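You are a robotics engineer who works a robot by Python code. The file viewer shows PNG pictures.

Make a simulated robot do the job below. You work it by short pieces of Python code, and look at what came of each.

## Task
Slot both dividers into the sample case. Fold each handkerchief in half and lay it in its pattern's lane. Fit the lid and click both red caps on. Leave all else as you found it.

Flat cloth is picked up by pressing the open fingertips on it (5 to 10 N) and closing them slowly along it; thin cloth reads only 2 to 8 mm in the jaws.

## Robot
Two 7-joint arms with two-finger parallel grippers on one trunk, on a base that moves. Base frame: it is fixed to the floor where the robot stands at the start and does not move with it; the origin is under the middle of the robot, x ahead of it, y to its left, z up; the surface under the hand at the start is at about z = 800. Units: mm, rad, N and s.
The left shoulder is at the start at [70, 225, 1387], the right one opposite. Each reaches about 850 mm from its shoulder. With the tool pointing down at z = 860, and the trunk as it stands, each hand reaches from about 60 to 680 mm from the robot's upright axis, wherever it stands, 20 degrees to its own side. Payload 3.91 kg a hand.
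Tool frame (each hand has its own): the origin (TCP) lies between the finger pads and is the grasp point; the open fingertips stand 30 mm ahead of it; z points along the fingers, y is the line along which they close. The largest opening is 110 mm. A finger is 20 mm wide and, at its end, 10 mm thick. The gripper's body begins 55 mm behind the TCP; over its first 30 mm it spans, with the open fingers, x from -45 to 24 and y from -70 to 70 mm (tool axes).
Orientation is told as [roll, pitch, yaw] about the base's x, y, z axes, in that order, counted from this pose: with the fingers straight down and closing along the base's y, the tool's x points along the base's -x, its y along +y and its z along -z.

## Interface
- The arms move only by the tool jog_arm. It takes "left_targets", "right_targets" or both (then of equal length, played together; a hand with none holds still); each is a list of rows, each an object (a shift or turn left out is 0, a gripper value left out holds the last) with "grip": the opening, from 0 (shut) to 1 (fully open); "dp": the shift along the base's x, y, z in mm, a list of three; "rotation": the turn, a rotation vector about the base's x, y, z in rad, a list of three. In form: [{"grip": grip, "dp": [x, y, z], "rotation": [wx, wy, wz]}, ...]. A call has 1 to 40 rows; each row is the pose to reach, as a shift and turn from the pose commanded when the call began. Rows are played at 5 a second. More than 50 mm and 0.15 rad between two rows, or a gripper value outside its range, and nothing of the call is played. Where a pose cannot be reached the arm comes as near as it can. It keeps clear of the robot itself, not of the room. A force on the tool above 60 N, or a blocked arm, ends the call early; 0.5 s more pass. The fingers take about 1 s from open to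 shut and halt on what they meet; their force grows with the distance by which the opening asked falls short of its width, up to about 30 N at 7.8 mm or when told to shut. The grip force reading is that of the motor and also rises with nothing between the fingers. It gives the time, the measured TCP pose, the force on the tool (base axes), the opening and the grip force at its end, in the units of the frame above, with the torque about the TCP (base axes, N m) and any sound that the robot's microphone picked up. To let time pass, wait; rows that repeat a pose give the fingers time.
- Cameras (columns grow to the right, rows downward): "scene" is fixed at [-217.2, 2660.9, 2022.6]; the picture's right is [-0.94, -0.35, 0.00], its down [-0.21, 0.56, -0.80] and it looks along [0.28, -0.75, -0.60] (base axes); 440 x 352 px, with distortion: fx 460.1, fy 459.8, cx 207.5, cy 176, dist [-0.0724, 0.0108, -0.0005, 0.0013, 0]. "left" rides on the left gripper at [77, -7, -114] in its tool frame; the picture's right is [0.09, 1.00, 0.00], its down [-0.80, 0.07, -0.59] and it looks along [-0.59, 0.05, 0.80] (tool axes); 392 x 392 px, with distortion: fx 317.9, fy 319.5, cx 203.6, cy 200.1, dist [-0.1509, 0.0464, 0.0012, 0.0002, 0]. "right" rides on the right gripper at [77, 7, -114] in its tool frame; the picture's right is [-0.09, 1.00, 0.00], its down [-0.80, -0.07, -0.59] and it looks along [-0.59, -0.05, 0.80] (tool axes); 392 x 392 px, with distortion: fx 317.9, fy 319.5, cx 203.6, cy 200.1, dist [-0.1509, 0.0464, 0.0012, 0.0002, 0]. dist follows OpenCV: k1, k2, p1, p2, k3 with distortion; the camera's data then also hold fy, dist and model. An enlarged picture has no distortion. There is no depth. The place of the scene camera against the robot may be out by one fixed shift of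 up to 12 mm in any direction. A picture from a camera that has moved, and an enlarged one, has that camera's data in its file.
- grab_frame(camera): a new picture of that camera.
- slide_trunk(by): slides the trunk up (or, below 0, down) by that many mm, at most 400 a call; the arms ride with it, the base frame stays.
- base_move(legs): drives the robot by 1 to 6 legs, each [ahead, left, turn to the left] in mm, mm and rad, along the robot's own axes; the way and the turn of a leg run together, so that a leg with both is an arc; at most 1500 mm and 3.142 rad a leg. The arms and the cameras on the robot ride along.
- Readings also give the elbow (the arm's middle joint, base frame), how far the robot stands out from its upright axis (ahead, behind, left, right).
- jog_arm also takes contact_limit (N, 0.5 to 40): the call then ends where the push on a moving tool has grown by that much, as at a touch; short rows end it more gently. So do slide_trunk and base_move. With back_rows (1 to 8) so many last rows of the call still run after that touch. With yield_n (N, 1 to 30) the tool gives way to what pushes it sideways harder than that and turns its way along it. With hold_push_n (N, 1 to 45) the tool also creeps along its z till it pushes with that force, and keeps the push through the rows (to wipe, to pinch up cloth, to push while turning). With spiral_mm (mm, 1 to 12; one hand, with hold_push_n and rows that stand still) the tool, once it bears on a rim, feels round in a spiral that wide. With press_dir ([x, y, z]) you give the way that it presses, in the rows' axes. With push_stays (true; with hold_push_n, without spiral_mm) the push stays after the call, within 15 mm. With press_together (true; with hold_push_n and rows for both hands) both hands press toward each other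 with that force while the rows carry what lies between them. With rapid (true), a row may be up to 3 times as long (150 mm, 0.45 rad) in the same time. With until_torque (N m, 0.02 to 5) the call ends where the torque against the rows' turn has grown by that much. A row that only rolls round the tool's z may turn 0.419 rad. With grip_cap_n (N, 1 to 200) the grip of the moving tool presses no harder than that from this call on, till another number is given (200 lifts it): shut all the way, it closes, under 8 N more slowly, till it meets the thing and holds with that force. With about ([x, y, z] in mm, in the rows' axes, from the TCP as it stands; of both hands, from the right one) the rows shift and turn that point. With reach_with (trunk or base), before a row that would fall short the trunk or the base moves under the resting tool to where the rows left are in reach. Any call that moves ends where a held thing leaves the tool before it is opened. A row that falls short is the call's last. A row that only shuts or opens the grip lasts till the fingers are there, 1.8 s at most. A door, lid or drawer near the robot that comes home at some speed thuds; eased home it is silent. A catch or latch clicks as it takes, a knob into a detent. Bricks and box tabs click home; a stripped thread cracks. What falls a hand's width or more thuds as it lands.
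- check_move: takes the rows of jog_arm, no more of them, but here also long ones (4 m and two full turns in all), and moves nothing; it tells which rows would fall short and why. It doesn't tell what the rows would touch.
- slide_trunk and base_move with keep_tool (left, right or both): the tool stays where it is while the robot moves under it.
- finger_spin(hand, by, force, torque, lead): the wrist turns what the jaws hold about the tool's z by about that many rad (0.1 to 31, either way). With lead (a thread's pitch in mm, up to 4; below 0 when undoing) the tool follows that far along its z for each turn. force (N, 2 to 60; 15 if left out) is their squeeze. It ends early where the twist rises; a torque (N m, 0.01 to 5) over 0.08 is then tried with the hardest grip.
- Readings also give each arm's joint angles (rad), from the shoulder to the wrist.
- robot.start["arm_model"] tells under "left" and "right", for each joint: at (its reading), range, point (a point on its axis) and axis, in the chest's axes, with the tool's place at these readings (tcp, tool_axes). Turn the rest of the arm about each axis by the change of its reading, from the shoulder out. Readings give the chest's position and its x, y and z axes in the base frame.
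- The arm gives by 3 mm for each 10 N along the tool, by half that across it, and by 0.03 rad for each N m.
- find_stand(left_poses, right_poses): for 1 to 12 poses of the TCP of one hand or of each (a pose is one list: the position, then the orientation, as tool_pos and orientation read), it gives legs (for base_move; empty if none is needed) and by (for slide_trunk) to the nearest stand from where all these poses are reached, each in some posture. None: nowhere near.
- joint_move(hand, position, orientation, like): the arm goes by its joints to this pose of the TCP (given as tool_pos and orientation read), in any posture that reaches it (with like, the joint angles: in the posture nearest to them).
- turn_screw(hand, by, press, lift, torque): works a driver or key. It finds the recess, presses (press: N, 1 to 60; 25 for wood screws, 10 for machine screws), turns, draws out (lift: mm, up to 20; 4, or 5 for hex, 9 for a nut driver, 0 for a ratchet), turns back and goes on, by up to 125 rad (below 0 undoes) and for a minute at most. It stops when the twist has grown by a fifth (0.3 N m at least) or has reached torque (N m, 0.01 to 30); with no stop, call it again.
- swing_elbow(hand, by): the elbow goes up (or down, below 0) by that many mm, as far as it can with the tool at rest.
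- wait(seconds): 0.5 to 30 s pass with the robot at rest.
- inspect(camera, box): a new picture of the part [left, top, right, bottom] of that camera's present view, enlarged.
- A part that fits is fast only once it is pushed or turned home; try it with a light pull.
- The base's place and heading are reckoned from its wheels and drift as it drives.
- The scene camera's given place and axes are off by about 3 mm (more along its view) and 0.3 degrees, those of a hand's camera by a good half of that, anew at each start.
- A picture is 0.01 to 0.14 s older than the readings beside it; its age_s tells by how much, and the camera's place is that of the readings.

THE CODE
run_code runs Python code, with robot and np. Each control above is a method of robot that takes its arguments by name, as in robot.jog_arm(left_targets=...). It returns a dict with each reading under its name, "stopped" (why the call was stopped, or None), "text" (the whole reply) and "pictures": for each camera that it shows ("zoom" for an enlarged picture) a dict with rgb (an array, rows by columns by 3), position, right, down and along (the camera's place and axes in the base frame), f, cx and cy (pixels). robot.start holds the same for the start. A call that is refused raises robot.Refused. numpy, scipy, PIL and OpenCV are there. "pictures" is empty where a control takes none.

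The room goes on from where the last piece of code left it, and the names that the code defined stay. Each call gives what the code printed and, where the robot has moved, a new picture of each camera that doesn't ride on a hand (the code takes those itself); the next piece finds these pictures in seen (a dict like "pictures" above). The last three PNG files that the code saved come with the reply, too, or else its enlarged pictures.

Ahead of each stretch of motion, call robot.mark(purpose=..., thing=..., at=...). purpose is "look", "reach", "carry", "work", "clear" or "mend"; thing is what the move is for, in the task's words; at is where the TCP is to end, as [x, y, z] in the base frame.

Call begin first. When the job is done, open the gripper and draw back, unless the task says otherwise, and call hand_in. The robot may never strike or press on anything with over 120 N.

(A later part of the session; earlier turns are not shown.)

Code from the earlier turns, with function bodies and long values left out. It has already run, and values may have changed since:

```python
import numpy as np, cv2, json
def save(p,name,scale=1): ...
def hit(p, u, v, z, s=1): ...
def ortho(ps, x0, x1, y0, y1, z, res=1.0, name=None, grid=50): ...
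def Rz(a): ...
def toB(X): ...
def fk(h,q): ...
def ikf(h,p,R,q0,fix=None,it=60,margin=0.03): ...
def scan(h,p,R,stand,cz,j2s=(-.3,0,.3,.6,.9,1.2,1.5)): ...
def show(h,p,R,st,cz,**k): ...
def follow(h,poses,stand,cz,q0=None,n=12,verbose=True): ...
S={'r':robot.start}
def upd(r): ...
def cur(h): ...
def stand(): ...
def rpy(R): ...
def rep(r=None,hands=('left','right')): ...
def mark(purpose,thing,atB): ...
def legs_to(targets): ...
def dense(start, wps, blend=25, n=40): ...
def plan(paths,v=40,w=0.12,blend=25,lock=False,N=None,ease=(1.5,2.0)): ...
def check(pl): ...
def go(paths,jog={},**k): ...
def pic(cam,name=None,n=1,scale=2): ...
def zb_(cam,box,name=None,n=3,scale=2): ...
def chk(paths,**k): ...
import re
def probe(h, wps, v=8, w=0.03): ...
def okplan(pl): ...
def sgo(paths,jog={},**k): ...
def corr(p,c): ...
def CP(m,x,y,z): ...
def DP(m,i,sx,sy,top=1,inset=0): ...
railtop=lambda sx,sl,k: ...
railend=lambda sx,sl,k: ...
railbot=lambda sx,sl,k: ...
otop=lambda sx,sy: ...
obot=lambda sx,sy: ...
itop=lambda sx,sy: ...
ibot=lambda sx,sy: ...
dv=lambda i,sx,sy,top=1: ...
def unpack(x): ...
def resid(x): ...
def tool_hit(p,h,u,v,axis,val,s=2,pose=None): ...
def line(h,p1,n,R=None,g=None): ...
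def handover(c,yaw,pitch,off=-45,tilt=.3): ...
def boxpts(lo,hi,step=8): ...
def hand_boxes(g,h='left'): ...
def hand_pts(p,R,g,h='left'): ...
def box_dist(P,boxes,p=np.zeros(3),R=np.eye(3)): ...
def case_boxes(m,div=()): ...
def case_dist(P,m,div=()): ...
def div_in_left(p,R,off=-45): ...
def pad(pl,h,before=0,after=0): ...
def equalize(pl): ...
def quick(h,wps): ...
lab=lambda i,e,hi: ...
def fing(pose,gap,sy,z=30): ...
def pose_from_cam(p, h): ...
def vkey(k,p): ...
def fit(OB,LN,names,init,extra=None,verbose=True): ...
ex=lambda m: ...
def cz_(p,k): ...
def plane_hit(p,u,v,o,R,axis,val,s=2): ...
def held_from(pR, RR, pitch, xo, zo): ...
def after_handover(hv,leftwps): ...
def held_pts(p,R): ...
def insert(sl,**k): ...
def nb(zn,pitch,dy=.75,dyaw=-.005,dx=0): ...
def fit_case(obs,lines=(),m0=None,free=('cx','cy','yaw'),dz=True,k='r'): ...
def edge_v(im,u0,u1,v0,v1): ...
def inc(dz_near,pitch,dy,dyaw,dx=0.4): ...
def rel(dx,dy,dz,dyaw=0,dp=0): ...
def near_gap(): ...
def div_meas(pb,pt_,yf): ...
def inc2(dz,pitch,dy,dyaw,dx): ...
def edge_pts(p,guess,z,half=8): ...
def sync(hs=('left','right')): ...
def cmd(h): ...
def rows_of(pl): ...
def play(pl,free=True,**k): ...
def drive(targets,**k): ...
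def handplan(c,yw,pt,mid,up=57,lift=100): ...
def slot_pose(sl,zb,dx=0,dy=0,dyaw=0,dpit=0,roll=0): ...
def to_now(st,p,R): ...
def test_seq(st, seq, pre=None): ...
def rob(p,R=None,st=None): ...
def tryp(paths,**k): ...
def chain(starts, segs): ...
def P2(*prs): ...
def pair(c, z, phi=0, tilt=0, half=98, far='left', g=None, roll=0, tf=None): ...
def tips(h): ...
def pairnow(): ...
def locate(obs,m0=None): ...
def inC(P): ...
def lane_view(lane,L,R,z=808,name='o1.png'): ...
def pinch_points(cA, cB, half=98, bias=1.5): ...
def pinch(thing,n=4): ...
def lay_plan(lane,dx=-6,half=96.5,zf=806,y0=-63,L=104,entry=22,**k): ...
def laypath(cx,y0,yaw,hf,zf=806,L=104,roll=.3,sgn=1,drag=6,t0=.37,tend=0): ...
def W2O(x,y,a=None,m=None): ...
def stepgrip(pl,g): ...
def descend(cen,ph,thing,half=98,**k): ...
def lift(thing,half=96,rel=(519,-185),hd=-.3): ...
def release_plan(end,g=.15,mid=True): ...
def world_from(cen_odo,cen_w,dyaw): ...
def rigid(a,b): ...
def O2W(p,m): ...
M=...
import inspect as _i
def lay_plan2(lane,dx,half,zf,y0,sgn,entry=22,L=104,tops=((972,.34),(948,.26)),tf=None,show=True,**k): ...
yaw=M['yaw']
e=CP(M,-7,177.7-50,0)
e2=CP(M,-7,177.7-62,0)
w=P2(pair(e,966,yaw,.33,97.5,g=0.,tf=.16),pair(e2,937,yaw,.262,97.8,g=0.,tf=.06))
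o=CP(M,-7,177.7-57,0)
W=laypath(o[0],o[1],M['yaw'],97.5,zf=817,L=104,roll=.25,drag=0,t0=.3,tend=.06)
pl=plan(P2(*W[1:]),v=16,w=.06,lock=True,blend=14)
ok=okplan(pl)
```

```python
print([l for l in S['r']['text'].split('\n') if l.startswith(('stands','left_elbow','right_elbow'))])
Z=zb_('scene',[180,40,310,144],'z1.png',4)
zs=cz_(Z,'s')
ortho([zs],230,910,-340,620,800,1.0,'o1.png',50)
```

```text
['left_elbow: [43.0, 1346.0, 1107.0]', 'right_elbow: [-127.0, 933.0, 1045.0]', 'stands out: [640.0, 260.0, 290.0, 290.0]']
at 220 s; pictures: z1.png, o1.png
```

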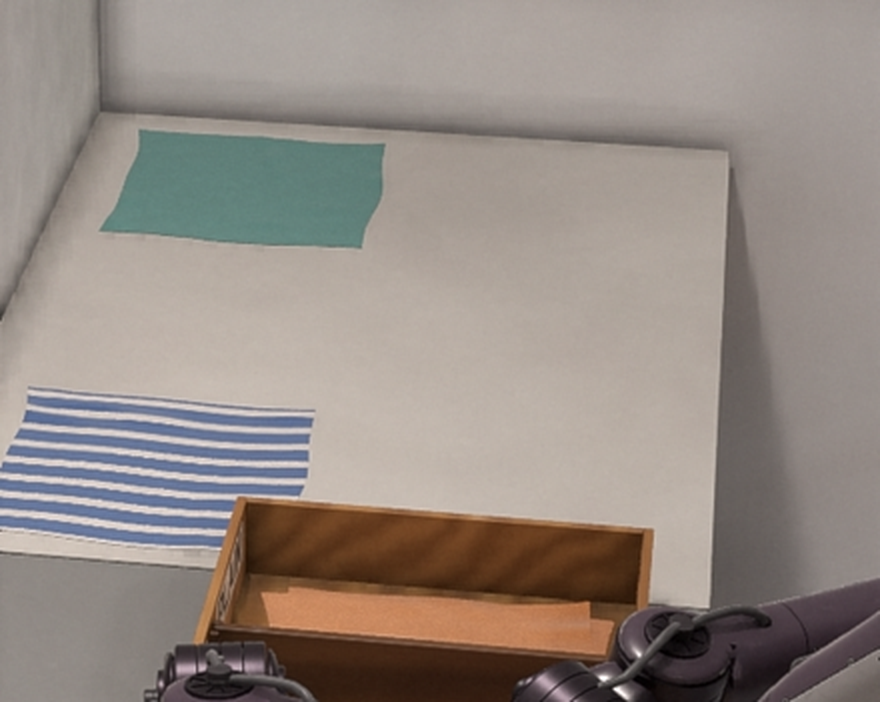

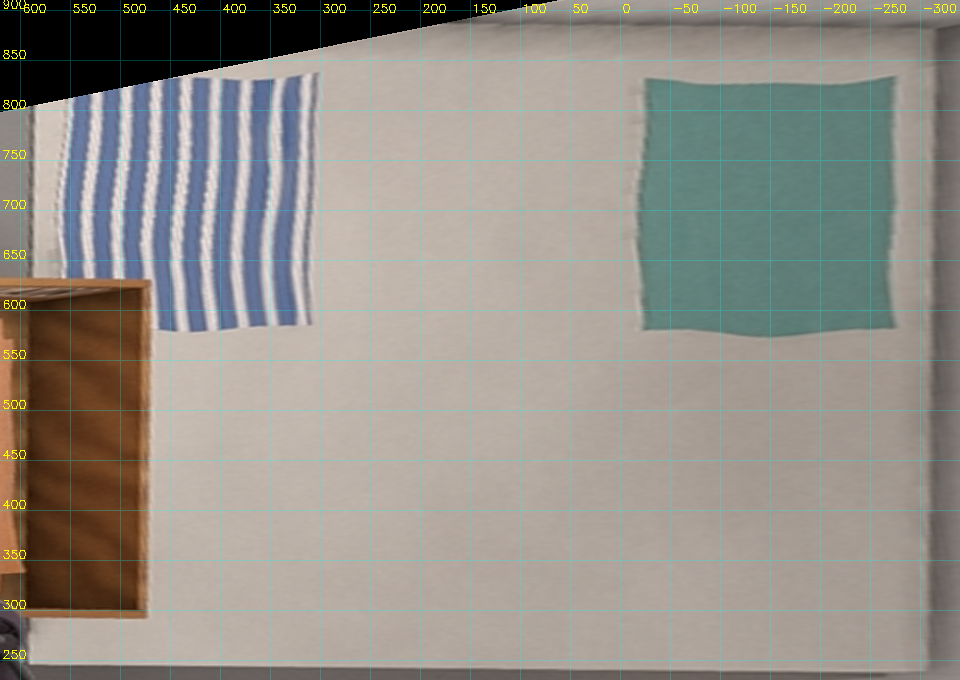

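```python
s=stand()
def virt(cw,phw,sw,z,**k):
    # world pair centre/phi for a robot standing at sw -> same thing relative to the robot now
    d=s[2]-sw[2]; c=s[:2]+(Rz(d)@[cw[0]-sw[0],cw[1]-sw[1],0])[:2]
    return pair(c,z,phw+d,**k)
for sw in [(180,15,-.35),(190,15,-.35),(180,15,-.45),(190,15,-.45),(190,15,-.52),(180,15,-.52),(190,5,-.45)]:
    for tf in (0,.08):
        w=P2(pair(CP(M,-7,200,0),900,M['yaw'],.28,g=0.,tf=.15),virt((702,-146.5),0,sw,918,tilt=.28,tf=.15,g=0.),virt((702,-146.5),0,sw,845,tilt=.09,tf=max(tf,.03),g=0.),virt((702,-146.5),0,sw,797,tilt=0,tf=tf,g=0.))
        pl=plan(w,v=25,lock=True); t=robot.check_move(**rows_of(pl))['text']
        ok='every row is in reach' in t and 'short' not in t
        print(sw,tf,len(pl['left']),ok,'' if ok else re.findall(r'(\w+ hand would fall short: row [\d, ]+\(row \d+: [^;]+; short by [\d.]+ mm)',t))
        if ok: break
```

```text
(180, 15, -0.35) 0 11 False ['left hand would fall short: row 11 (row 11: the arm is stretched; short by 7.0 mm']
(180, 15, -0.35) 0.08 11 True 
(190, 15, -0.35) 0 11 True 
(180, 15, -0.45) 0 12 False ["right hand would fall short: row 11, 12 (row 11: the arm would meet the robot's body; short by 11.0 mm"]
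(180, 15, -0.45) 0.08 12 False ["right hand would fall short: row 11, 12 (row 11: the arm would meet the robot's body; short by 11.0 mm"]
(190, 15, -0.45) 0 12 True 
(190, 15, -0.52) 0 14 False ["right hand would fall short: row 11, 12, 13, 14 (row 11: the arm would meet the robot's body; short by 14.0 mm"]
(190, 15, -0.52) 0.08 14 False ["right hand would fall short: row 11, 12, 13, 14 (row 11: the arm would meet the robot's body; short by 16.0 mm"]
(180, 15, -0.52) 0 14 False ["right hand would fall short: row 10, 11, 12, 13, 14 (row 10: the arm would meet the robot's body; short by 10.0 mm"]
(180, 15, -0.52) 0.08 14 False ["right hand would fall short: row 10, 11, 12, 13, 14 (row 10: the arm would meet the robot's body; short by 10.0 mm"]
(190, 5, -0.45) 0 12 False ["right hand would fall short: row 12 (row 12: the arm would meet the robot's body; short by 5.0 mm"]
(190, 5, -0.45) 0.08 12 False ["right hand would fall short: row 12 (row 12: the arm would meet the robot's body; short by 5.0 mm"]
at 220 s; pictures: scene
```

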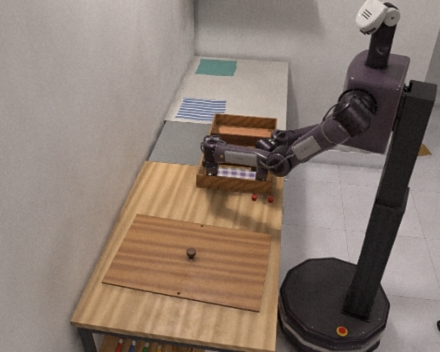

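```python
SW=(186,15,-.35)
END=virt((704,-146.5),0,SW,918,tilt=.28,tf=.15,g=.4)
pl=release_plan(END,g=.15,mid=False)
print(np.array([inC(x[0]+30*x[1][:,2]) for x in pl['right']]).round().T)
if okplan(pl):
    mark('clear','purple checked handkerchief',pl['left'][-1][0]); play(pl); rep()
    PL=pic('left','pl.png',3); PR=pic('right','pr.png',3); lane_view(1,PL,PR,z=815)
    print([l for l in S['r']['text'].split('\n') if l.startswith(('stands','left_elbow','right_elbow'))])
```

```text
True 9
[ 3.  3.  3.  5. 13. 27. 43. 56. 57.]
[ 2.  2.  3.  4. 12. 28. 48. 63. 68.]
[[-104. -105. -106. -107. -104.  -97.  -90.  -84.  -83.]
 [ 225.  228.  232.  235.  229.  211.  193.  180.  176.]
 [  25.   32.   52.   72.   88.   99.  108.  116.  118.]]
   track left [0.4 0.9 0.9] [-2. -0.  4.]
   track right [-0.8 -0.2  0.2] [-0. -1. -1.]
t 222.9 stopped: None stand [-21.04, 1185.95, -0.352] chest z 1328.1
  left [590.6, 1024.3, 948.6] [-0.002, -0.15, 0.002] gap 43.8 gf 0.0 F [-0.7, 0.9, -0.4] T [-0.17, -0.21, -0.02] q [0.83, -0.09, -0.29, 0.84, -1.02, -1.49, 1.65]
  right [389.6, 1023.6, 947.0] [-0.0, -0.281, -0.003] gap 43.8 gf 0.1 F [-0.1, 1.5, -4.6] T [-0.37, -0.24, -0.11] q [0.04, -0.01, -0.48, 1.88, -0.4, -1.64, 0.52]
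  > left joints allow a turn about the tool's z of: [6.109, -2.967]
  > right joints allow a turn about the tool's z of: [3.665, -0.349]
  > stops so far: 1
['left_elbow: [66.0, 1305.0, 1140.0]', 'right_elbow: [-193.0, 933.0, 1029.0]', 'stands out: [670.0, 260.0, 280.0, 290.0]']
at 223 s; pictures: scene, pl.png, pr.png, o1.png
```

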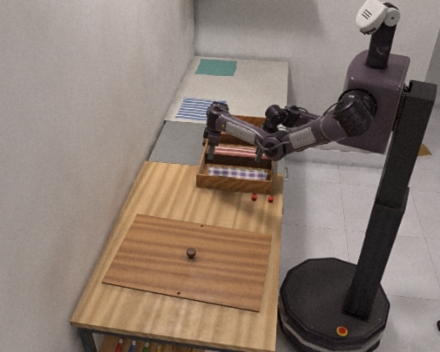

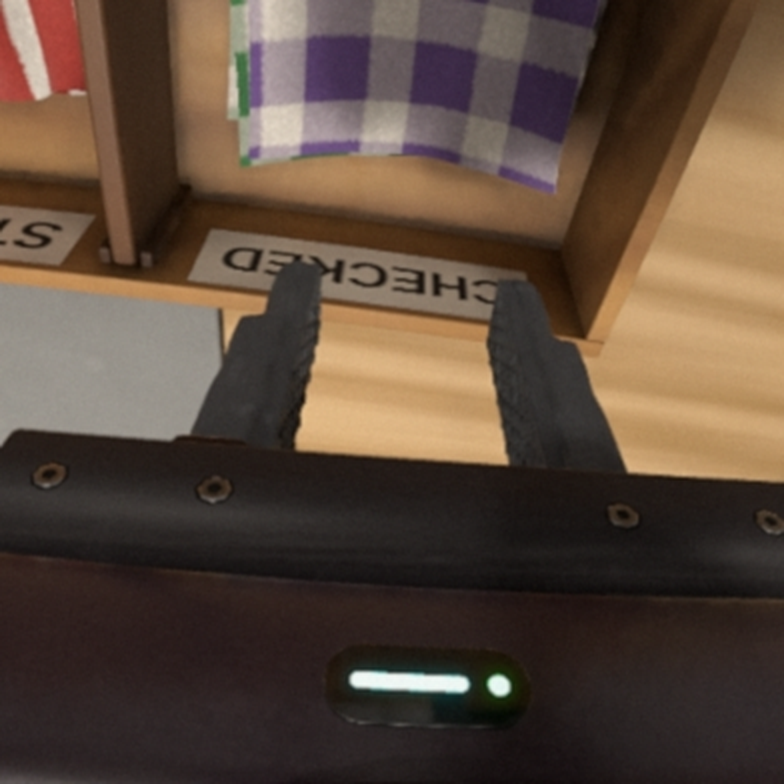

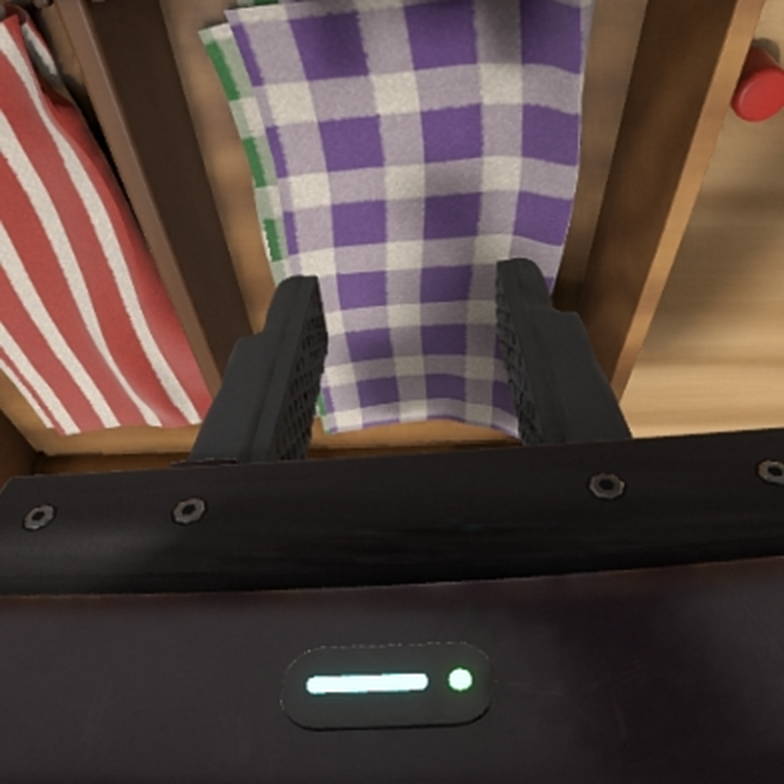

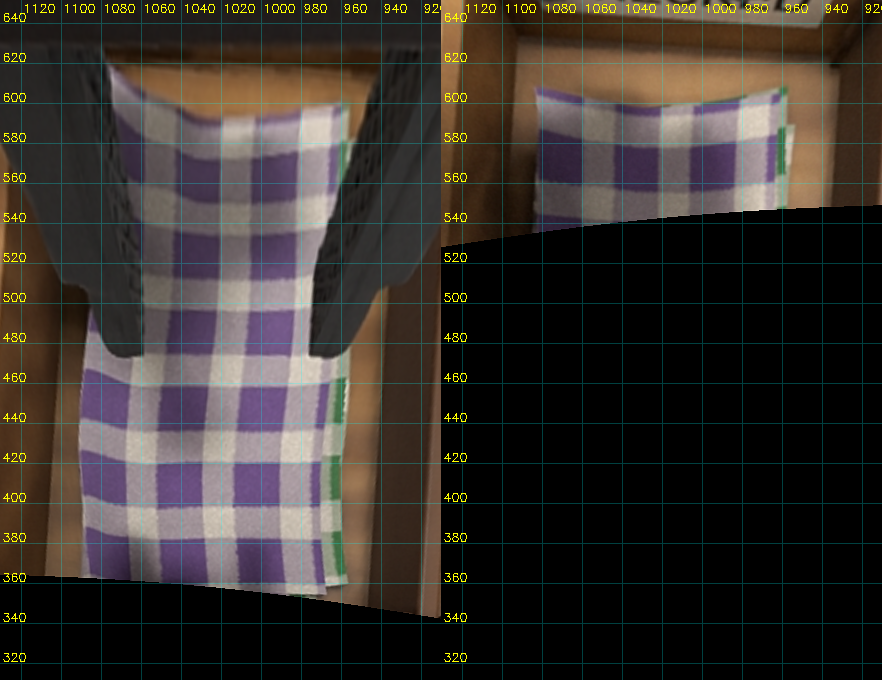

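```python
s=stand(); el=toB(S['r']['right_elbow'])[:2]-s[:2]; print('right elbow at target',np.array(SW[:2])+(Rz(SW[2]-s[2])@[*el,0])[:2])
print('now world',O2W(s,M))
T=[W2O(-92,430,-.284),W2O(*SW)]
print(legs_to(T))
tgt=W2O(802,-146.5)
mark('reach','teal plain handkerchief',[tgt[0],tgt[1],948]); r=drive(T); rep(); print(T[-1])
PL=pic('left','pl.png',3); PR=pic('right','pr.png',3)
```

```text
right elbow at target [ 207.05 -218.16]
now world [ -51.38 1182.83]
[[177.96473031008844, -732.632359056347, 0.016400319690579424], [393.5827771170905, -307.72095972445527, -0.066]]
t 234.1 stopped: stopped in leg 2: the robot was blocked (the scanner: something stands in the base's way); the commanded pose is now the measured one stand [135.225, 25.382, -0.408] chest z 1328.1
  left [737.2, -168.9, 948.6] [-0.003, -0.15, -0.054] gap 43.8 gf 0.1 F [0.8, 0.3, -0.7] T [-0.13, -0.09, -0.14] q [0.83, -0.09, -0.29, 0.84, -1.02, -1.49, 1.65]
  right [536.9, -158.3, 946.8] [-0.002, -0.281, -0.059] gap 43.8 gf 0.0 F [-1.5, 0.8, -4.4] T [-0.1, -0.61, -0.18] q [0.04, -0.01, -0.48, 1.87, -0.4, -1.64, 0.52]
  > the head leant on something, up to 6 N
  > stops so far: 2
  > stopped in leg 2: the robot was blocked (the scanner: something stands in the base's way); the commanded pose is now the measured one
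(np.float64(156.26216294962404), np.float64(7.4979634441830285), np.float64(-0.4011996803094206))
at 234 s; pictures: scene, pl.png, pr.png
```

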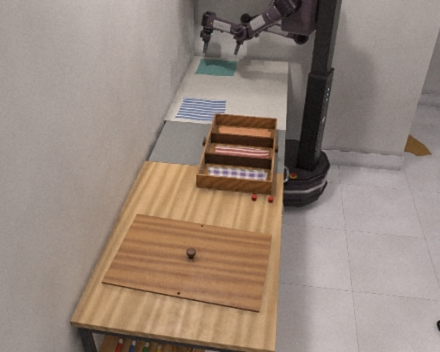

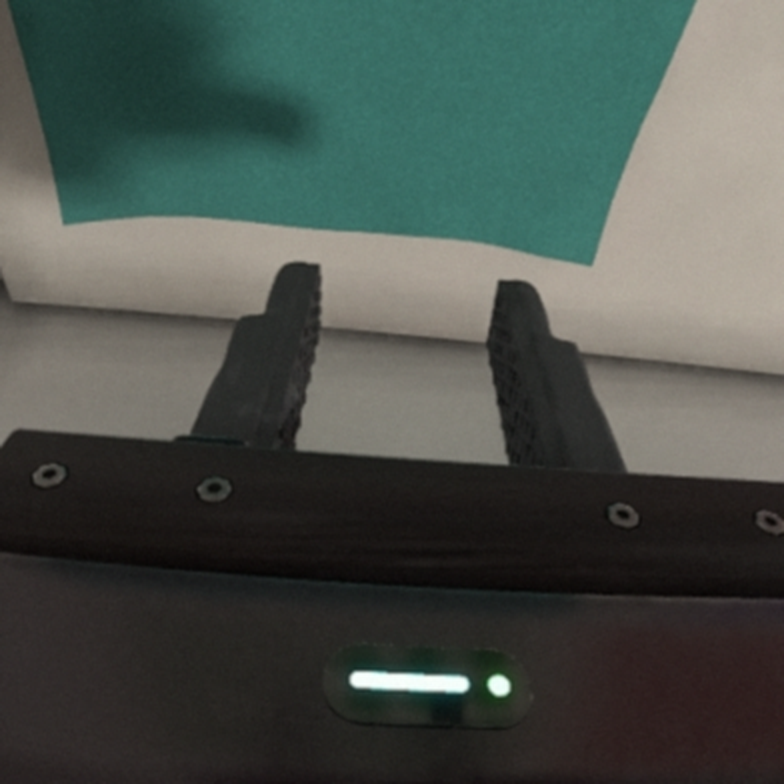

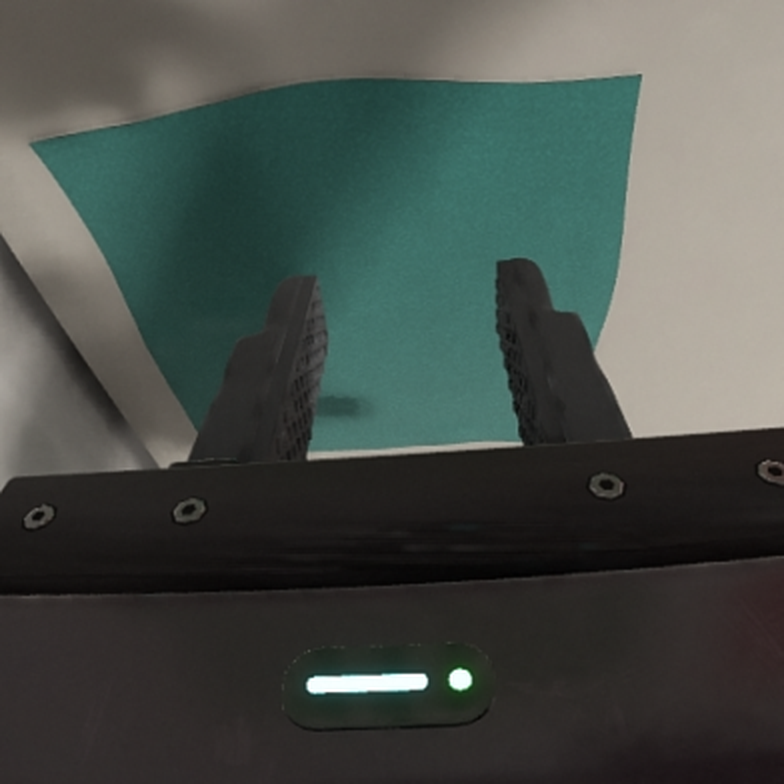

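```python
print(S['r']['text'])
Z1=zb_('scene',[200,0,360,128],'z1.png',3)
Z2=zb_('scene',[230,100,390,228],'z2.png',3)
pl_,pr_=cz_(PL,'l'),cz_(PR,'r')
cA=[hit(pl_,63,225,801,2),hit(pl_,592,266,801,2)]; cB=[hit(pr_,29,144,801,2),hit(pr_,641,74,801,2)]
cen,ph=pinch_points(cA,cB); print(cen,ph)
Mt=world_from(cen,(708,-149),ph); print('robot world',O2W(stand(),Mt),stand()[2]-ph)
```

```text
time_s: 234.1
left_tool_pos: [756.1, -16.4, 948.6]
left_orientation: [-0.003, -0.15, 0.15]
left_ft_force: [0.7, 0.5, -0.7]
left_wrist_torque: [-0.11, -0.11, -0.14]
left_finger_gap: 43.8
left_grip_force: 0.1
left_joint angles: [0.827, -0.086, -0.288, 0.836, -1.023, -1.491, 1.648]
left_elbow: [462.0, 183.0, 1141.0]
right_tool_pos: [557.8, -46.5, 946.8]
right_orientation: [-0.002, -0.281, 0.145]
right_ft_force: [-1.6, 0.5, -4.4]
right_wrist_torque: [0.03, -0.62, -0.18]
right_finger_gap: 43.8
right_grip_force: 0.0
right_joint angles: [0.045, -0.01, -0.476, 1.873, -0.401, -1.641, 0.525]
right_elbow: [183.0, -174.0, 1029.0]
the head leant on something, up to 6 N
trunk travel left (down, up): [-823.0, 117.0]
robot x, y, heading: [127.3, 52.2, -0.204]
stands out: [670.0, 260.0, 280.0, 290.0]
chest position: [131.0, 53.5, 1328.1]
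chest axes: [[0.9795, -0.2015, -0.0032], [0.2015, 0.9795, 0.0], [0.0031, -0.0006, 1.0]]
stops so far: 2
stopped in leg 2: the robot was blocked (the scanner: something stands in the base's way); the commanded pose is now the measured one
corners [[786.0, -329.0], [800.0, -82.0], [536.0, -315.0], [548.0, -67.0]] len 251 widths 247 249 angles -0.057 -0.052
[ 667.64 -198.5 ] -0.0553254832466117
robot world [164.02  45.1 ] -0.3522745167533883
at 234 s; pictures: z1.png, z2.png
```

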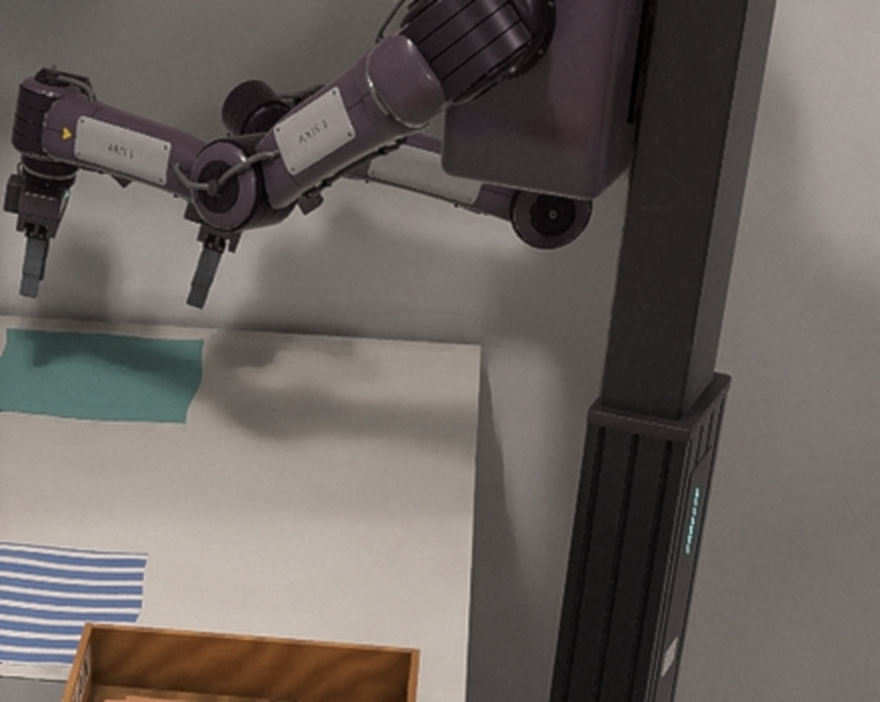

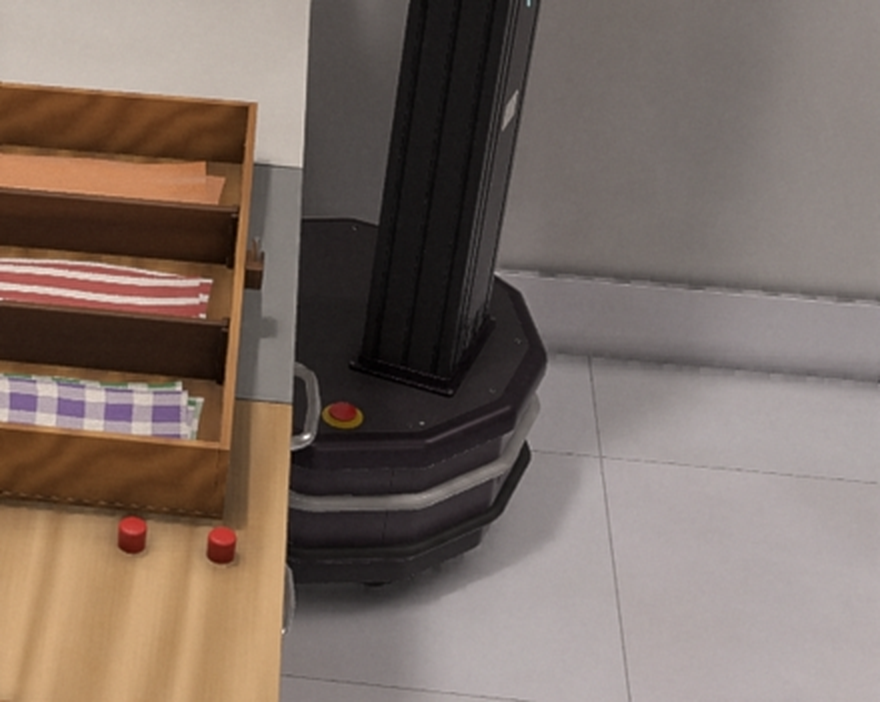

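```python
r=upd(robot.wait(seconds=.5)); print([l for l in r['text'].split('\n') if 'head' in l or 'stop' in l])
cenT=cen+[-5,1.5]; phT=ph
def why(pl):
    t=robot.check_move(**rows_of(pl))['text']; ok='every row is in reach' in t and 'short' not in t
    return ok,('' if ok else t[:330])
for tf in (0,.08,.15,.22,.3):
    w=P2(pair(cenT,845,phT,.09,g=.4,tf=max(.03,tf)),pair(cenT,797,phT,0,g=.4,tf=tf))
    pl=plan(w,v=18,lock=True); print(tf,len(pl['left']),why(pl))
PS=pic('scene','ps.png',3)
```

```text
['robot x, y, heading: [127.3, 52.2, -0.204]', 'stops so far: 2']
0 10 (False, 'left hand would fall short: row 6, 7, 8, 9, 10 (row 6: the arm is stretched; short by 9.0 mm and 0.017 rad; the last pose is in reach with the trunk moved by -100.0 mm; with reach_with the robot looks for a place from which the rows are in reach)')
0.08 10 (False, 'left hand would fall short: row 7, 8, 9, 10 (row 7: the arm is stretched; short by 15.0 mm and 0.0 rad; the last pose is in reach with the trunk moved by -100.0 mm; with reach_with the robot looks for a place from which the rows are in reach)')
0.15 9 (False, 'left hand would fall short: row 7, 8, 9 (row 7: the arm is stretched; short by 10.0 mm and 0.0 rad; the last pose is in reach with the trunk moved by -50.0 mm; with reach_with the robot looks for a place from which the rows are in reach)')
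0.22 9 (False, 'left hand would fall short: row 9 (row 9: the arm is stretched; short by 6.0 mm and 0.0 rad; the last pose is in reach with the trunk moved by -150.0 mm; with reach_with the robot looks for a place from which the rows are in reach)')
0.3 9 (True, '')
at 235 s; pictures: scene, ps.png
```

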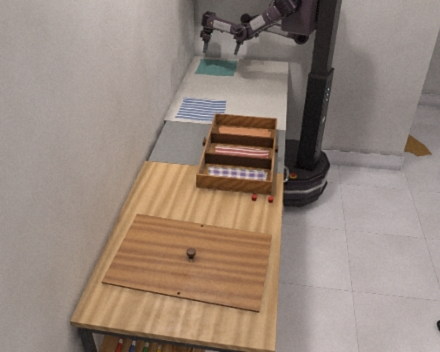

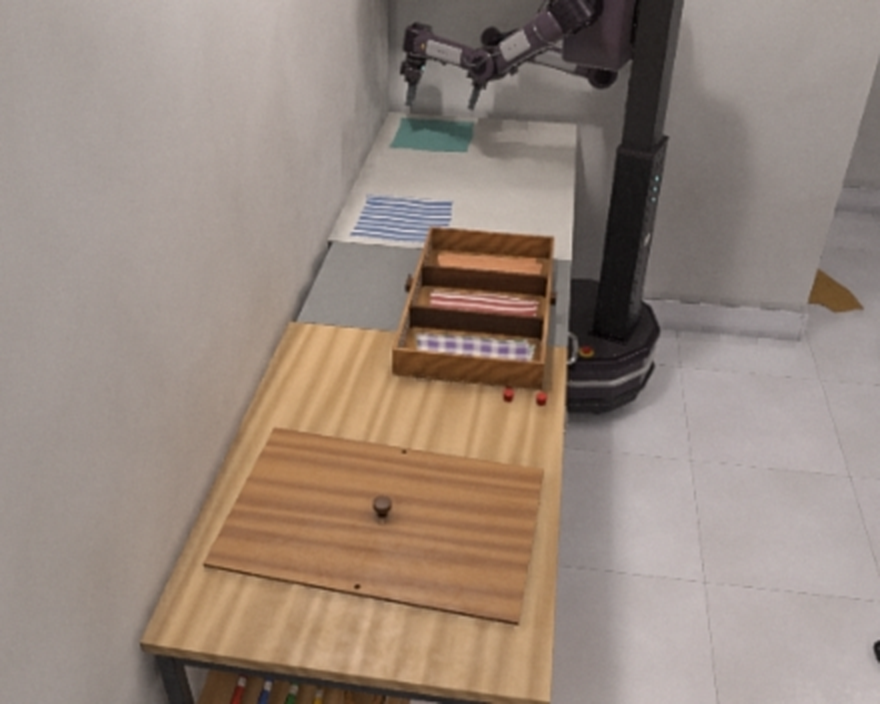

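```python
for dz in (30,45,60,75,90):
  for tf,tn in ((0,0),(.08,0),(0,.08),(.08,.08)):
    w=P2(pair(cenT,max(845,800+dz+15),phT,.2,g=.4,tf=.12),pair(cenT,797+dz,phT,tn,g=.4,tf=tf))
    pl=plan(w,v=18,lock=True); ok,t=why(pl); print(dz,tf,tn,len(pl['left']),ok,re.findall(r'(\w+) hand would fall short: row [\d, ]+\(row \d+: ([^;]+); short by ([\d.]+) mm',t))
    if ok: break
```

```text
30 0 0 8 False [('left', 'the arm is stretched', '6.0')]
30 0.08 0 8 False [('left', 'the arm is stretched', '9.0')]
30 0 0.08 8 False [('left', 'the arm is stretched', '12.0')]
30 0.08 0.08 8 False [('left', 'the arm is stretched', '8.0')]
45 0 0 8 False [('left', 'the arm is stretched', '3.0')]
45 0.08 0 8 False [('left', 'joint 4 at its end (1 is at the shoulder)', '4.0')]
45 0 0.08 7 False [('left', 'the arm is stretched', '8.0')]
45 0.08 0.08 7 False [('left', 'the arm is stretched', '4.0')]
60 0 0 7 False [('left', 'the arm is stretched', '5.0')]
60 0.08 0 7 True []
75 0 0 6 False [('left', 'the arm is stretched', '3.0')]
75 0.08 0 6 False [('right', "the arm would meet the robot's body", '6.0')]
75 0 0.08 6 False [('left', 'the arm is stretched', '3.0')]
75 0.08 0.08 6 True []
90 0 0 6 False [('right', "the arm would meet the robot's body", '5.0')]
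90 0.08 0 6 False [('right', "the arm would meet the robot's body", '5.0')]
90 0 0.08 5 False [('right', "the arm would meet the robot's body", '3.0')]
90 0.08 0.08 5 False [('right', "the arm would meet the robot's body", '3.0')]
at 235 s; pictures: scene
```

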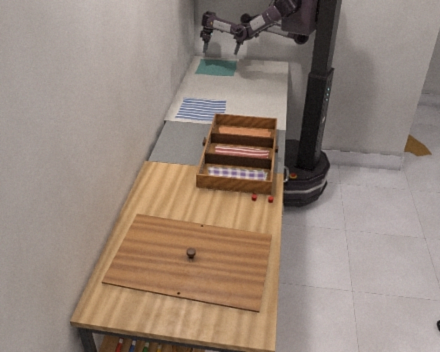

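```python
d_=np.array([np.cos(ph),np.sin(ph)]); cenT=cen-9.5*d_+[0,1.5]
for dz in (55,65,75):
  for tf,tn in ((0,0),(.05,0),(.05,.03),(.08,.05)):
    w=P2(pair(cenT,800+dz+22,phT,.12,93,g=.4,tf=.1),pair(cenT,792+dz,phT,tn,93,g=.4,tf=tf))
    pl=plan(w,v=14,lock=True); ok,t=why(pl); print(dz,tf,tn,len(pl['left']),ok,re.findall(r'(\w+) hand would fall short: row [\d, ]+\(row \d+: ([^;]+); short by ([\d.]+) mm',t))
```

```text
55 0 0 8 False [('left', 'the arm is stretched', '5.0')]
55 0.05 0 8 True []
55 0.05 0.03 8 True []
55 0.08 0.05 8 True []
65 0 0 8 False [('left', 'the arm is stretched', '3.0'), ('right', "the arm would meet the robot's body", '6.0')]
65 0.05 0 8 False [('right', "the arm would meet the robot's body", '6.0')]
65 0.05 0.03 8 True []
65 0.08 0.05 8 True []
75 0 0 7 False [('right', "the arm would meet the robot's body", '6.0')]
75 0.05 0 7 False [('right', "the arm would meet the robot's body", '6.0')]
75 0.05 0.03 7 False [('right', "the arm would meet the robot's body", '11.0')]
75 0.08 0.05 7 True []
at 235 s; pictures: scene
```

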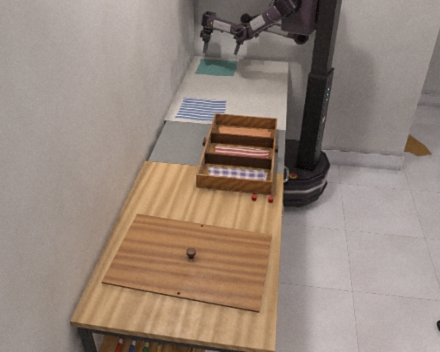

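```python
fin=pair(cenT,800.5,phT,.03,93,g=.4,tf=.06)
mark('reach','teal plain handkerchief',fin['left'][0])
r=upd(robot.slide_trunk(by=-60)); sync(); rep()
if not r['stopped'] and 'leant' not in r['text']:
    w=P2(pair(cenT,828,phT,.1,93,g=.4,tf=.09),pair(cenT,814,phT,.045,93,g=.4,tf=.065),fin)
    pl=plan(w,v=16,lock=True,blend=12,ease=(1.5,3.5))
    if okplan(pl): play(pl,free=False); rep()
PL=pic('left','pl.png',3); PR=pic('right','pr.png',3)
```

```text
t 236.6 stopped: the arm was blocked (head on something outside, ahead, 1.50 m up); the commanded pose is now the measured one stand [135.225, 25.382, -0.408] chest z 1315.4
  left [736.8, -169.0, 932.2] [0.0, -0.15, -0.054] gap 43.8 gf 0.0 F [-2.0, 0.2, 1.9] T [-0.2, -0.32, -0.15] q [0.83, -0.08, -0.3, 0.83, -1.02, -1.48, 1.65]
  right [537.0, -157.9, 930.5] [-0.0, -0.281, -0.059] gap 43.8 gf 0.0 F [1.1, 1.4, -1.1] T [-0.36, -0.03, -0.14] q [0.04, -0.01, -0.48, 1.87, -0.41, -1.63, 0.54]
  > the head leant on something, up to 58 N
  > hardest press of base, trunk or arm so far: 31 N
  > stops so far: 3
  > stopped: the arm was blocked (head on something outside, ahead, 1.50 m up); the commanded pose is now the measured one
at 237 s; hardest press of base, trunk or arm so far: 31 N; pictures: scene, pl.png, pr.png
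```

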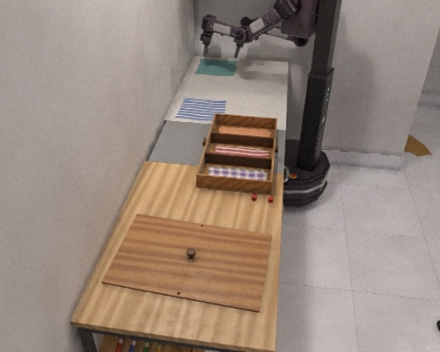

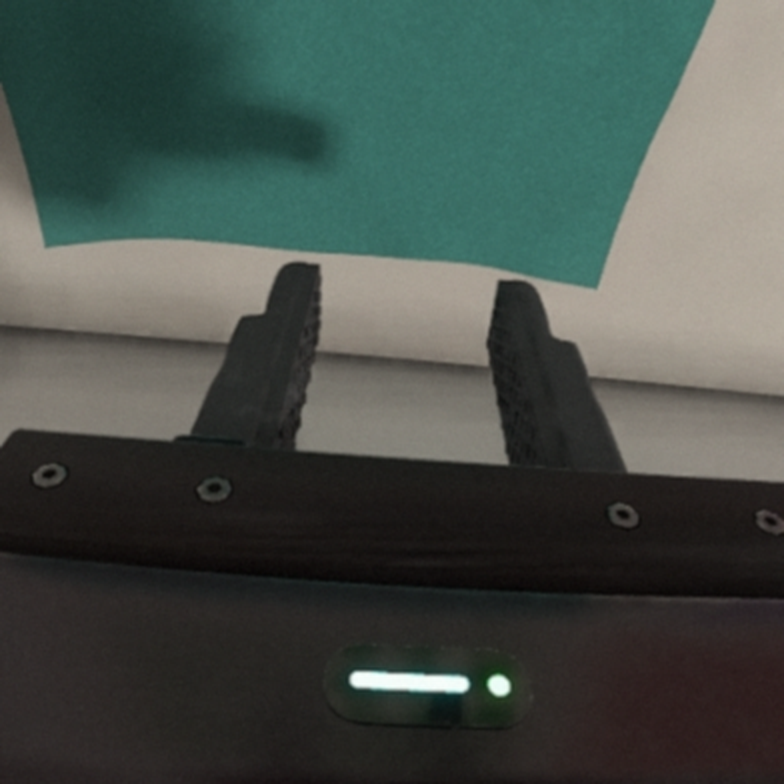

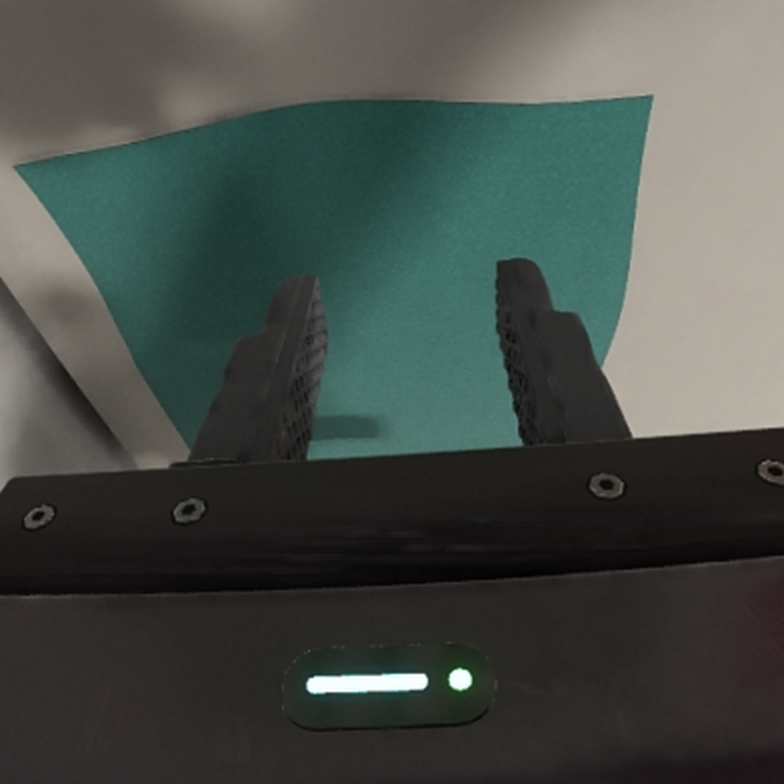

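```python
mark('mend','free the head from the thing overhead',cur('left')[0]+[0,0,16])
r=upd(robot.slide_trunk(by=15)); sync(); rep()
print([l for l in r['text'].split('\n') if 'chest' in l])
```

```text
t 237.5 stopped: the arm was blocked (no touch is felt); the commanded pose is now the measured one stand [135.225, 25.382, -0.408] chest z 1323.8
  left [736.5, -168.8, 941.7] [0.002, -0.148, -0.056] gap 43.8 gf 0.0 F [-0.4, 0.3, 1.0] T [-0.13, -0.11, 0.0] q [0.83, -0.08, -0.3, 0.83, -1.02, -1.48, 1.65]
  right [537.3, -157.8, 940.9] [0.0, -0.279, -0.057] gap 43.8 gf 0.0 F [-1.6, -0.5, -5.9] T [-0.12, -0.67, -0.12] q [0.05, -0.01, -0.48, 1.87, -0.39, -1.64, 0.52]
  > the head leant on something, up to 16 N
  > hardest press of base, trunk or arm so far: 31 N
  > stops so far: 4
  > stopped: the arm was blocked (no touch is felt); the commanded pose is now the measured one
['chest position: [131.0, 53.4, 1323.8]', 'chest axes: [[0.9795, -0.2015, -0.0032], [0.2015, 0.9795, 0.0001], [0.0031, -0.0008, 1.0]]']
at 238 s; hardest press of base, trunk or arm so far: 31 N; pictures: scene
```

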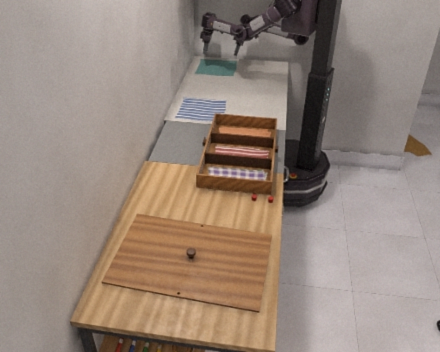

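```python
r=upd(robot.wait(seconds=.5)); rep()
print(robot.start.keys()); print(robot.start['text'][:1500])
print(robot.start['pictures'].keys())
save(robot.start['pictures']['scene'],'st.png',2)
```

```text
t 238.1 stopped: None stand [135.225, 25.382, -0.408] chest z 1323.8
  left [736.5, -169.0, 941.9] [-0.0, -0.148, -0.056] gap 43.8 gf 0.0 F [-0.2, 0.2, 1.0] T [-0.11, -0.07, 0.0] q [0.83, -0.08, -0.3, 0.83, -1.02, -1.48, 1.65]
  right [537.4, -157.7, 940.9] [0.0, -0.281, -0.057] gap 43.8 gf 0.0 F [-1.7, -0.4, -5.7] T [-0.14, -0.66, -0.12] q [0.05, -0.01, -0.48, 1.87, -0.39, -1.64, 0.52]
  > hardest press of base, trunk or arm so far: 31 N
  > stops so far: 4
dict_keys(['stopped', 'text', 'time_s', 'left_tool_pos', 'left_orientation', 'left_ft_force', 'left_wrist_torque', 'left_finger_gap', 'left_grip_force', 'left_joint angles', 'left_elbow', 'right_tool_pos', 'right_orientation', 'right_ft_force', 'right_wrist_torque', 'right_finger_gap', 'right_grip_force', 'right_joint angles', 'right_elbow', 'trunk travel left (down, up)', 'robot x, y, heading', 'stands out', 'chest position', 'chest axes', 'pictures', 'arm_model'])
time_s: 0.0
left_tool_pos: [331.8, 391.5, 961.7]
left_orientation: [0.0, 0.0, -0.002]
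left_ft_force: [0.0, 0.0, 0.0]
left_wrist_torque: [0.0, 0.0, 0.0]
left_finger_gap: 110.0
left_grip_force: 0.1
left_joint angles: [-0.218, -0.068, 0.487, 2.025, 0.188, -1.803, -0.674]
left_elbow: [22.0, 214.1, 1090.0]
right_tool_pos: [375.5, -10.1, 999.8]
right_orientation: [-0.002, 0.002, 0.0]
right_ft_force: [0.0, 0.0, 0.0]
right_wrist_torque: [0.0, 0.0, 0.0]
right_finger_gap: 110.0
right_grip_force: 0.1
right_joint angles: [0.026, 0.003, -0.634, 1.899, 0.049, -1.916, 0.588]
right_elbow: [94.0, -214.0, 1087.0]
trunk travel left (down, up): [-882.0, 58.0]
robot x, y, heading: [-1.5, 2.8, 0.002]
stands out: [430.0, 260.0, 460.0, 290.0]
chest position: [3.1, 1.4, 1386.7]
chest axes: [[1.0, 0.0, -0.0022], [0.0, 1.0, -0.001], [0.0022, 0.001, 1.0]]
dict_keys(['scene', 'right', 'left'])
at 238 s; hardest press of base, trunk or arm so far: 31 N; pictures: scene, st.png
```

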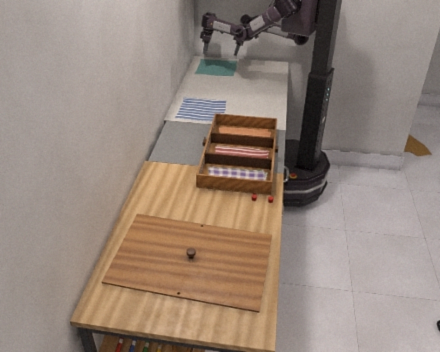

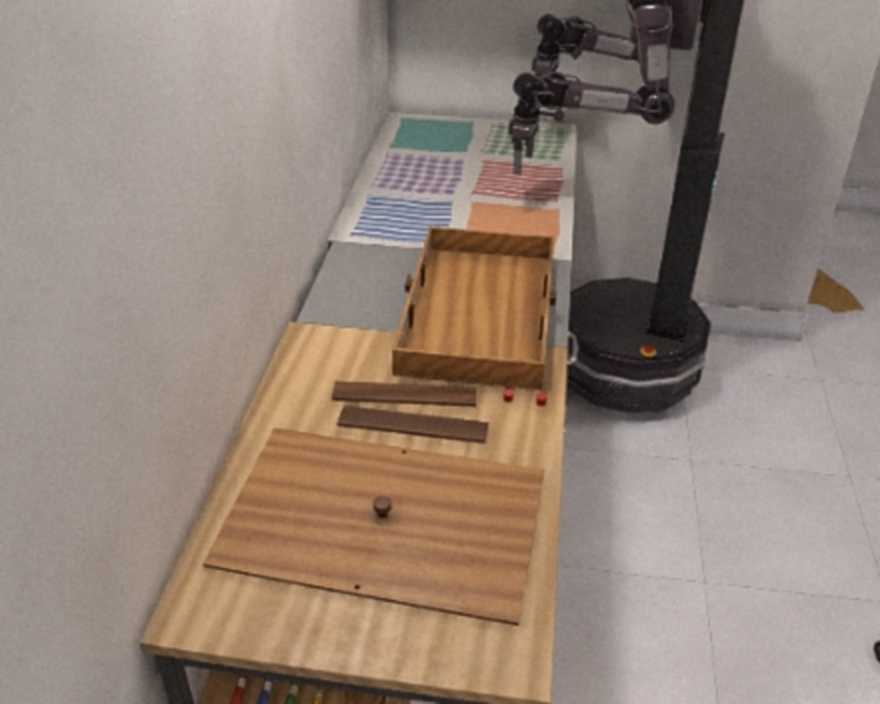

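```python
import linecache
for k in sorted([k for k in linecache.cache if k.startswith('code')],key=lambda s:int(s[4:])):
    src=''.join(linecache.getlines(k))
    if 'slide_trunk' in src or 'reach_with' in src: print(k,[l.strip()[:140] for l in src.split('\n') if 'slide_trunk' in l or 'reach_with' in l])
# head outline in the robot's mid-plane, from the picture at the checked lane
sc=cz_(PS,'s'); o=np.array([-51.4,1182.8,0]); Rr=Rz(-.3004)
for nm,(u,v) in dict(front_top=(713,35),chin=(737,68),top=(742,1),back=(800,35),neck_low=(755,130),neckfront=(745,70)).items():
    print(nm,[plane_hit(sc,u,v,o,Rr,1,y).round().tolist() for y in (0,60)])
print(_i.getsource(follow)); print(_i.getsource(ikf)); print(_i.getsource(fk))
```

```text
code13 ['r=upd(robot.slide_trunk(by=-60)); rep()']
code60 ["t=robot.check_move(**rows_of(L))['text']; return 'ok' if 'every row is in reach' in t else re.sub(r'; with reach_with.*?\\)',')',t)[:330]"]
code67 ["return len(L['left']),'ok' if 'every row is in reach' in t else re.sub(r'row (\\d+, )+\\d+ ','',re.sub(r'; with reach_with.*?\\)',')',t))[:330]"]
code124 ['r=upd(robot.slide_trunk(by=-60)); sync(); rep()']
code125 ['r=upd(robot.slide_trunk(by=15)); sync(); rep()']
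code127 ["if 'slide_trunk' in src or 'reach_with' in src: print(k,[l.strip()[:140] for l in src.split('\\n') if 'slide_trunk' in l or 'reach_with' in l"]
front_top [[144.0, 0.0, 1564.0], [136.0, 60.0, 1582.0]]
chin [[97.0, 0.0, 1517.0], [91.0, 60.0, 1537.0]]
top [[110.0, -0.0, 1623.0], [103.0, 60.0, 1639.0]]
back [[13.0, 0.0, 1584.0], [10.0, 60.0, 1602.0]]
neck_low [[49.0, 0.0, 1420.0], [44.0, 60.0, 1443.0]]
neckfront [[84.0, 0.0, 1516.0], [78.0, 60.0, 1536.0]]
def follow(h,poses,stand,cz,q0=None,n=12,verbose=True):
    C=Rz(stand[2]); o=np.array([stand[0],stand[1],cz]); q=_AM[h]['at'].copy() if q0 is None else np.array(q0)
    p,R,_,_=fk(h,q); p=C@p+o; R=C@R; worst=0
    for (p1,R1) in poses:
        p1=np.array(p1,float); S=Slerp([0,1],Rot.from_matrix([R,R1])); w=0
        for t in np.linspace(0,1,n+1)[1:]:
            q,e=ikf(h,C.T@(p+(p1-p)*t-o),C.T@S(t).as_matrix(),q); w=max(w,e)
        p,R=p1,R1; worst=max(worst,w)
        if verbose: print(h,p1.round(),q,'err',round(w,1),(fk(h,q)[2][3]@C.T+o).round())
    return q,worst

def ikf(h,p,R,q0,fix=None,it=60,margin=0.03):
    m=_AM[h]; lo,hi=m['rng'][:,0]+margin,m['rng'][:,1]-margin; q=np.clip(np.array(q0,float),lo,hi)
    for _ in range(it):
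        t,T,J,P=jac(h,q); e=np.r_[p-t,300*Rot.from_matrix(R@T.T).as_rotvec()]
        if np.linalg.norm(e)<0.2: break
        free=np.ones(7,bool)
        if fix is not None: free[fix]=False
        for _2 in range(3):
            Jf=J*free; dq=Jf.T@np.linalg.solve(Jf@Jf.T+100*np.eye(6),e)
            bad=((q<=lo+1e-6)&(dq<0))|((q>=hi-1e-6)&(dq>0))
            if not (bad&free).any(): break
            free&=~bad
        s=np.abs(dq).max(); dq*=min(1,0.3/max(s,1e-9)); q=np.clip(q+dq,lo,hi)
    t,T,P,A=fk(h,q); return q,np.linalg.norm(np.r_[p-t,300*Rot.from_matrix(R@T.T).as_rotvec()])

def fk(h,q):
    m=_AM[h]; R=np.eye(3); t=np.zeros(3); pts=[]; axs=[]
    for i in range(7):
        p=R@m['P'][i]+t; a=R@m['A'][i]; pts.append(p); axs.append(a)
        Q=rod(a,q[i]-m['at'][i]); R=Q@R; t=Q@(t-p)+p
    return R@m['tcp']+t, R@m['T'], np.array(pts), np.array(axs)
at 238 s; hardest press of base, trunk or arm so far: 31 N; pictures: none, as the robot has not moved
```

```python
pl_,pr_=cz_(pic('left',None,2),'l'),cz_(pic('right',None,2),'r')
for half,off in ((93,-9.5),(90,-12.5),(96,-7)):
  c_=cen+off*d_+[0,1.5]
  for tf,tn in ((.1,0),(.14,0),(.18,0),(.18,.06),(.22,0),(.22,.06),(.26,.06),(.3,.08)):
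    w=P2(pair(c_,845,phT,max(.1,tn),half,g=.4,tf=max(tf,.15)),pair(c_,796,phT,tn,half,g=.4,tf=tf))
    pl=plan(w,v=14,lock=True); ok,t=why(pl); print(half,tf,tn,len(pl['left']),ok,re.findall(r'(\w+) hand would fall short: row [\d, ]+\(row \d+: ([^;]+); short by ([\d.]+) mm',t))
```

```text
93 0.1 0 11 False [('left', 'the arm is stretched', '5.0')]
93 0.14 0 11 False [('left', 'the arm is stretched', '8.0')]
93 0.18 0 11 True []
93 0.18 0.06 11 True []
93 0.22 0 11 True []
93 0.22 0.06 11 True []
93 0.26 0.06 11 True []
93 0.3 0.08 11 True []
90 0.1 0 11 False [('left', 'the arm is stretched', '8.0')]
90 0.14 0 11 True []
90 0.18 0 11 True []
90 0.18 0.06 11 True []
90 0.22 0 11 True []
90 0.22 0.06 11 True []
90 0.26 0.06 11 True []
90 0.3 0.08 11 True []
96 0.1 0 11 False [('left', 'the arm is stretched', '11.0')]
96 0.14 0 11 False [('left', 'the arm is stretched', '6.0')]
96 0.18 0 11 False [('left', 'the arm is stretched', '6.0')]
96 0.18 0.06 11 False [('left', 'the arm is stretched', '6.0')]
96 0.22 0 11 True []
96 0.22 0.06 11 True []
96 0.26 0.06 11 True []
96 0.3 0.08 11 True []
at 238 s; hardest press of base, trunk or arm so far: 31 N; pictures: scene
```

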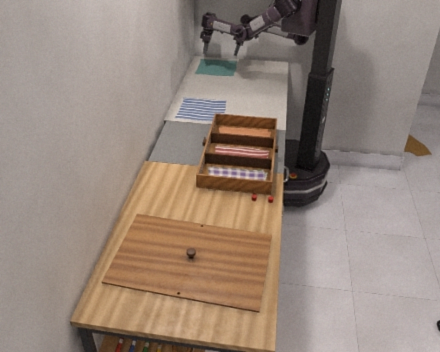

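```python
HT=90; cenT=cen-12.5*d_+[0,1.5]
fin=pair(cenT,800.5,phT,.03,HT,g=.4,tf=.18); fin['left']=(fin['left'][0]+[0,0,1.5],)+fin['left'][1:]
w=P2(pair(cenT,850,phT,.13,HT,g=.4,tf=.18),pair(cenT,820,phT,.05,HT,g=.4,tf=.18),fin)
pl=plan(w,v=18,lock=True,blend=12,ease=(1.5,3.5))
if okplan(pl):
    mark('reach','teal plain handkerchief',fin['left'][0]); play(pl,free=False); rep()
PL=pic('left','pl.png',3); PR=pic('right','pr.png',3)
```

```text
track left [ 1.9 -1.3  1. ] [ 2. -0.  2.]
   track right [0.  0.1 1.2] [-0. -7. -1.]
t 240.4 stopped: None stand [135.205, 25.284, -0.408] chest z 1323.5
  left [741.5, -202.3, 832.5] [0.002, -0.18, -0.054] gap 43.8 gf 0.0 F [-1.7, 1.2, 4.3] T [-0.16, -0.19, 0.05] q [0.96, -0.22, -0.55, 0.26, -0.38, -1.04, 1.21]
  right [564.4, -191.2, 831.7] [0.0, -0.037, -0.057] gap 43.8 gf 0.1 F [-0.5, 0.1, 1.0] T [-0.21, -0.1, 0.06] q [0.22, -0.08, -0.39, 1.36, -0.37, -1.55, 0.41]
  > left joints allow a turn about the tool's z of: [4.189, -1.222]
  > right joints allow a turn about the tool's z of: [1.92, -5.585]
  > hardest press of base, trunk or arm so far: 31 N
  > stops so far: 4
at 240 s; hardest press of base, trunk or arm so far: 31 N; pictures: scene, pl.png, pr.png
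```

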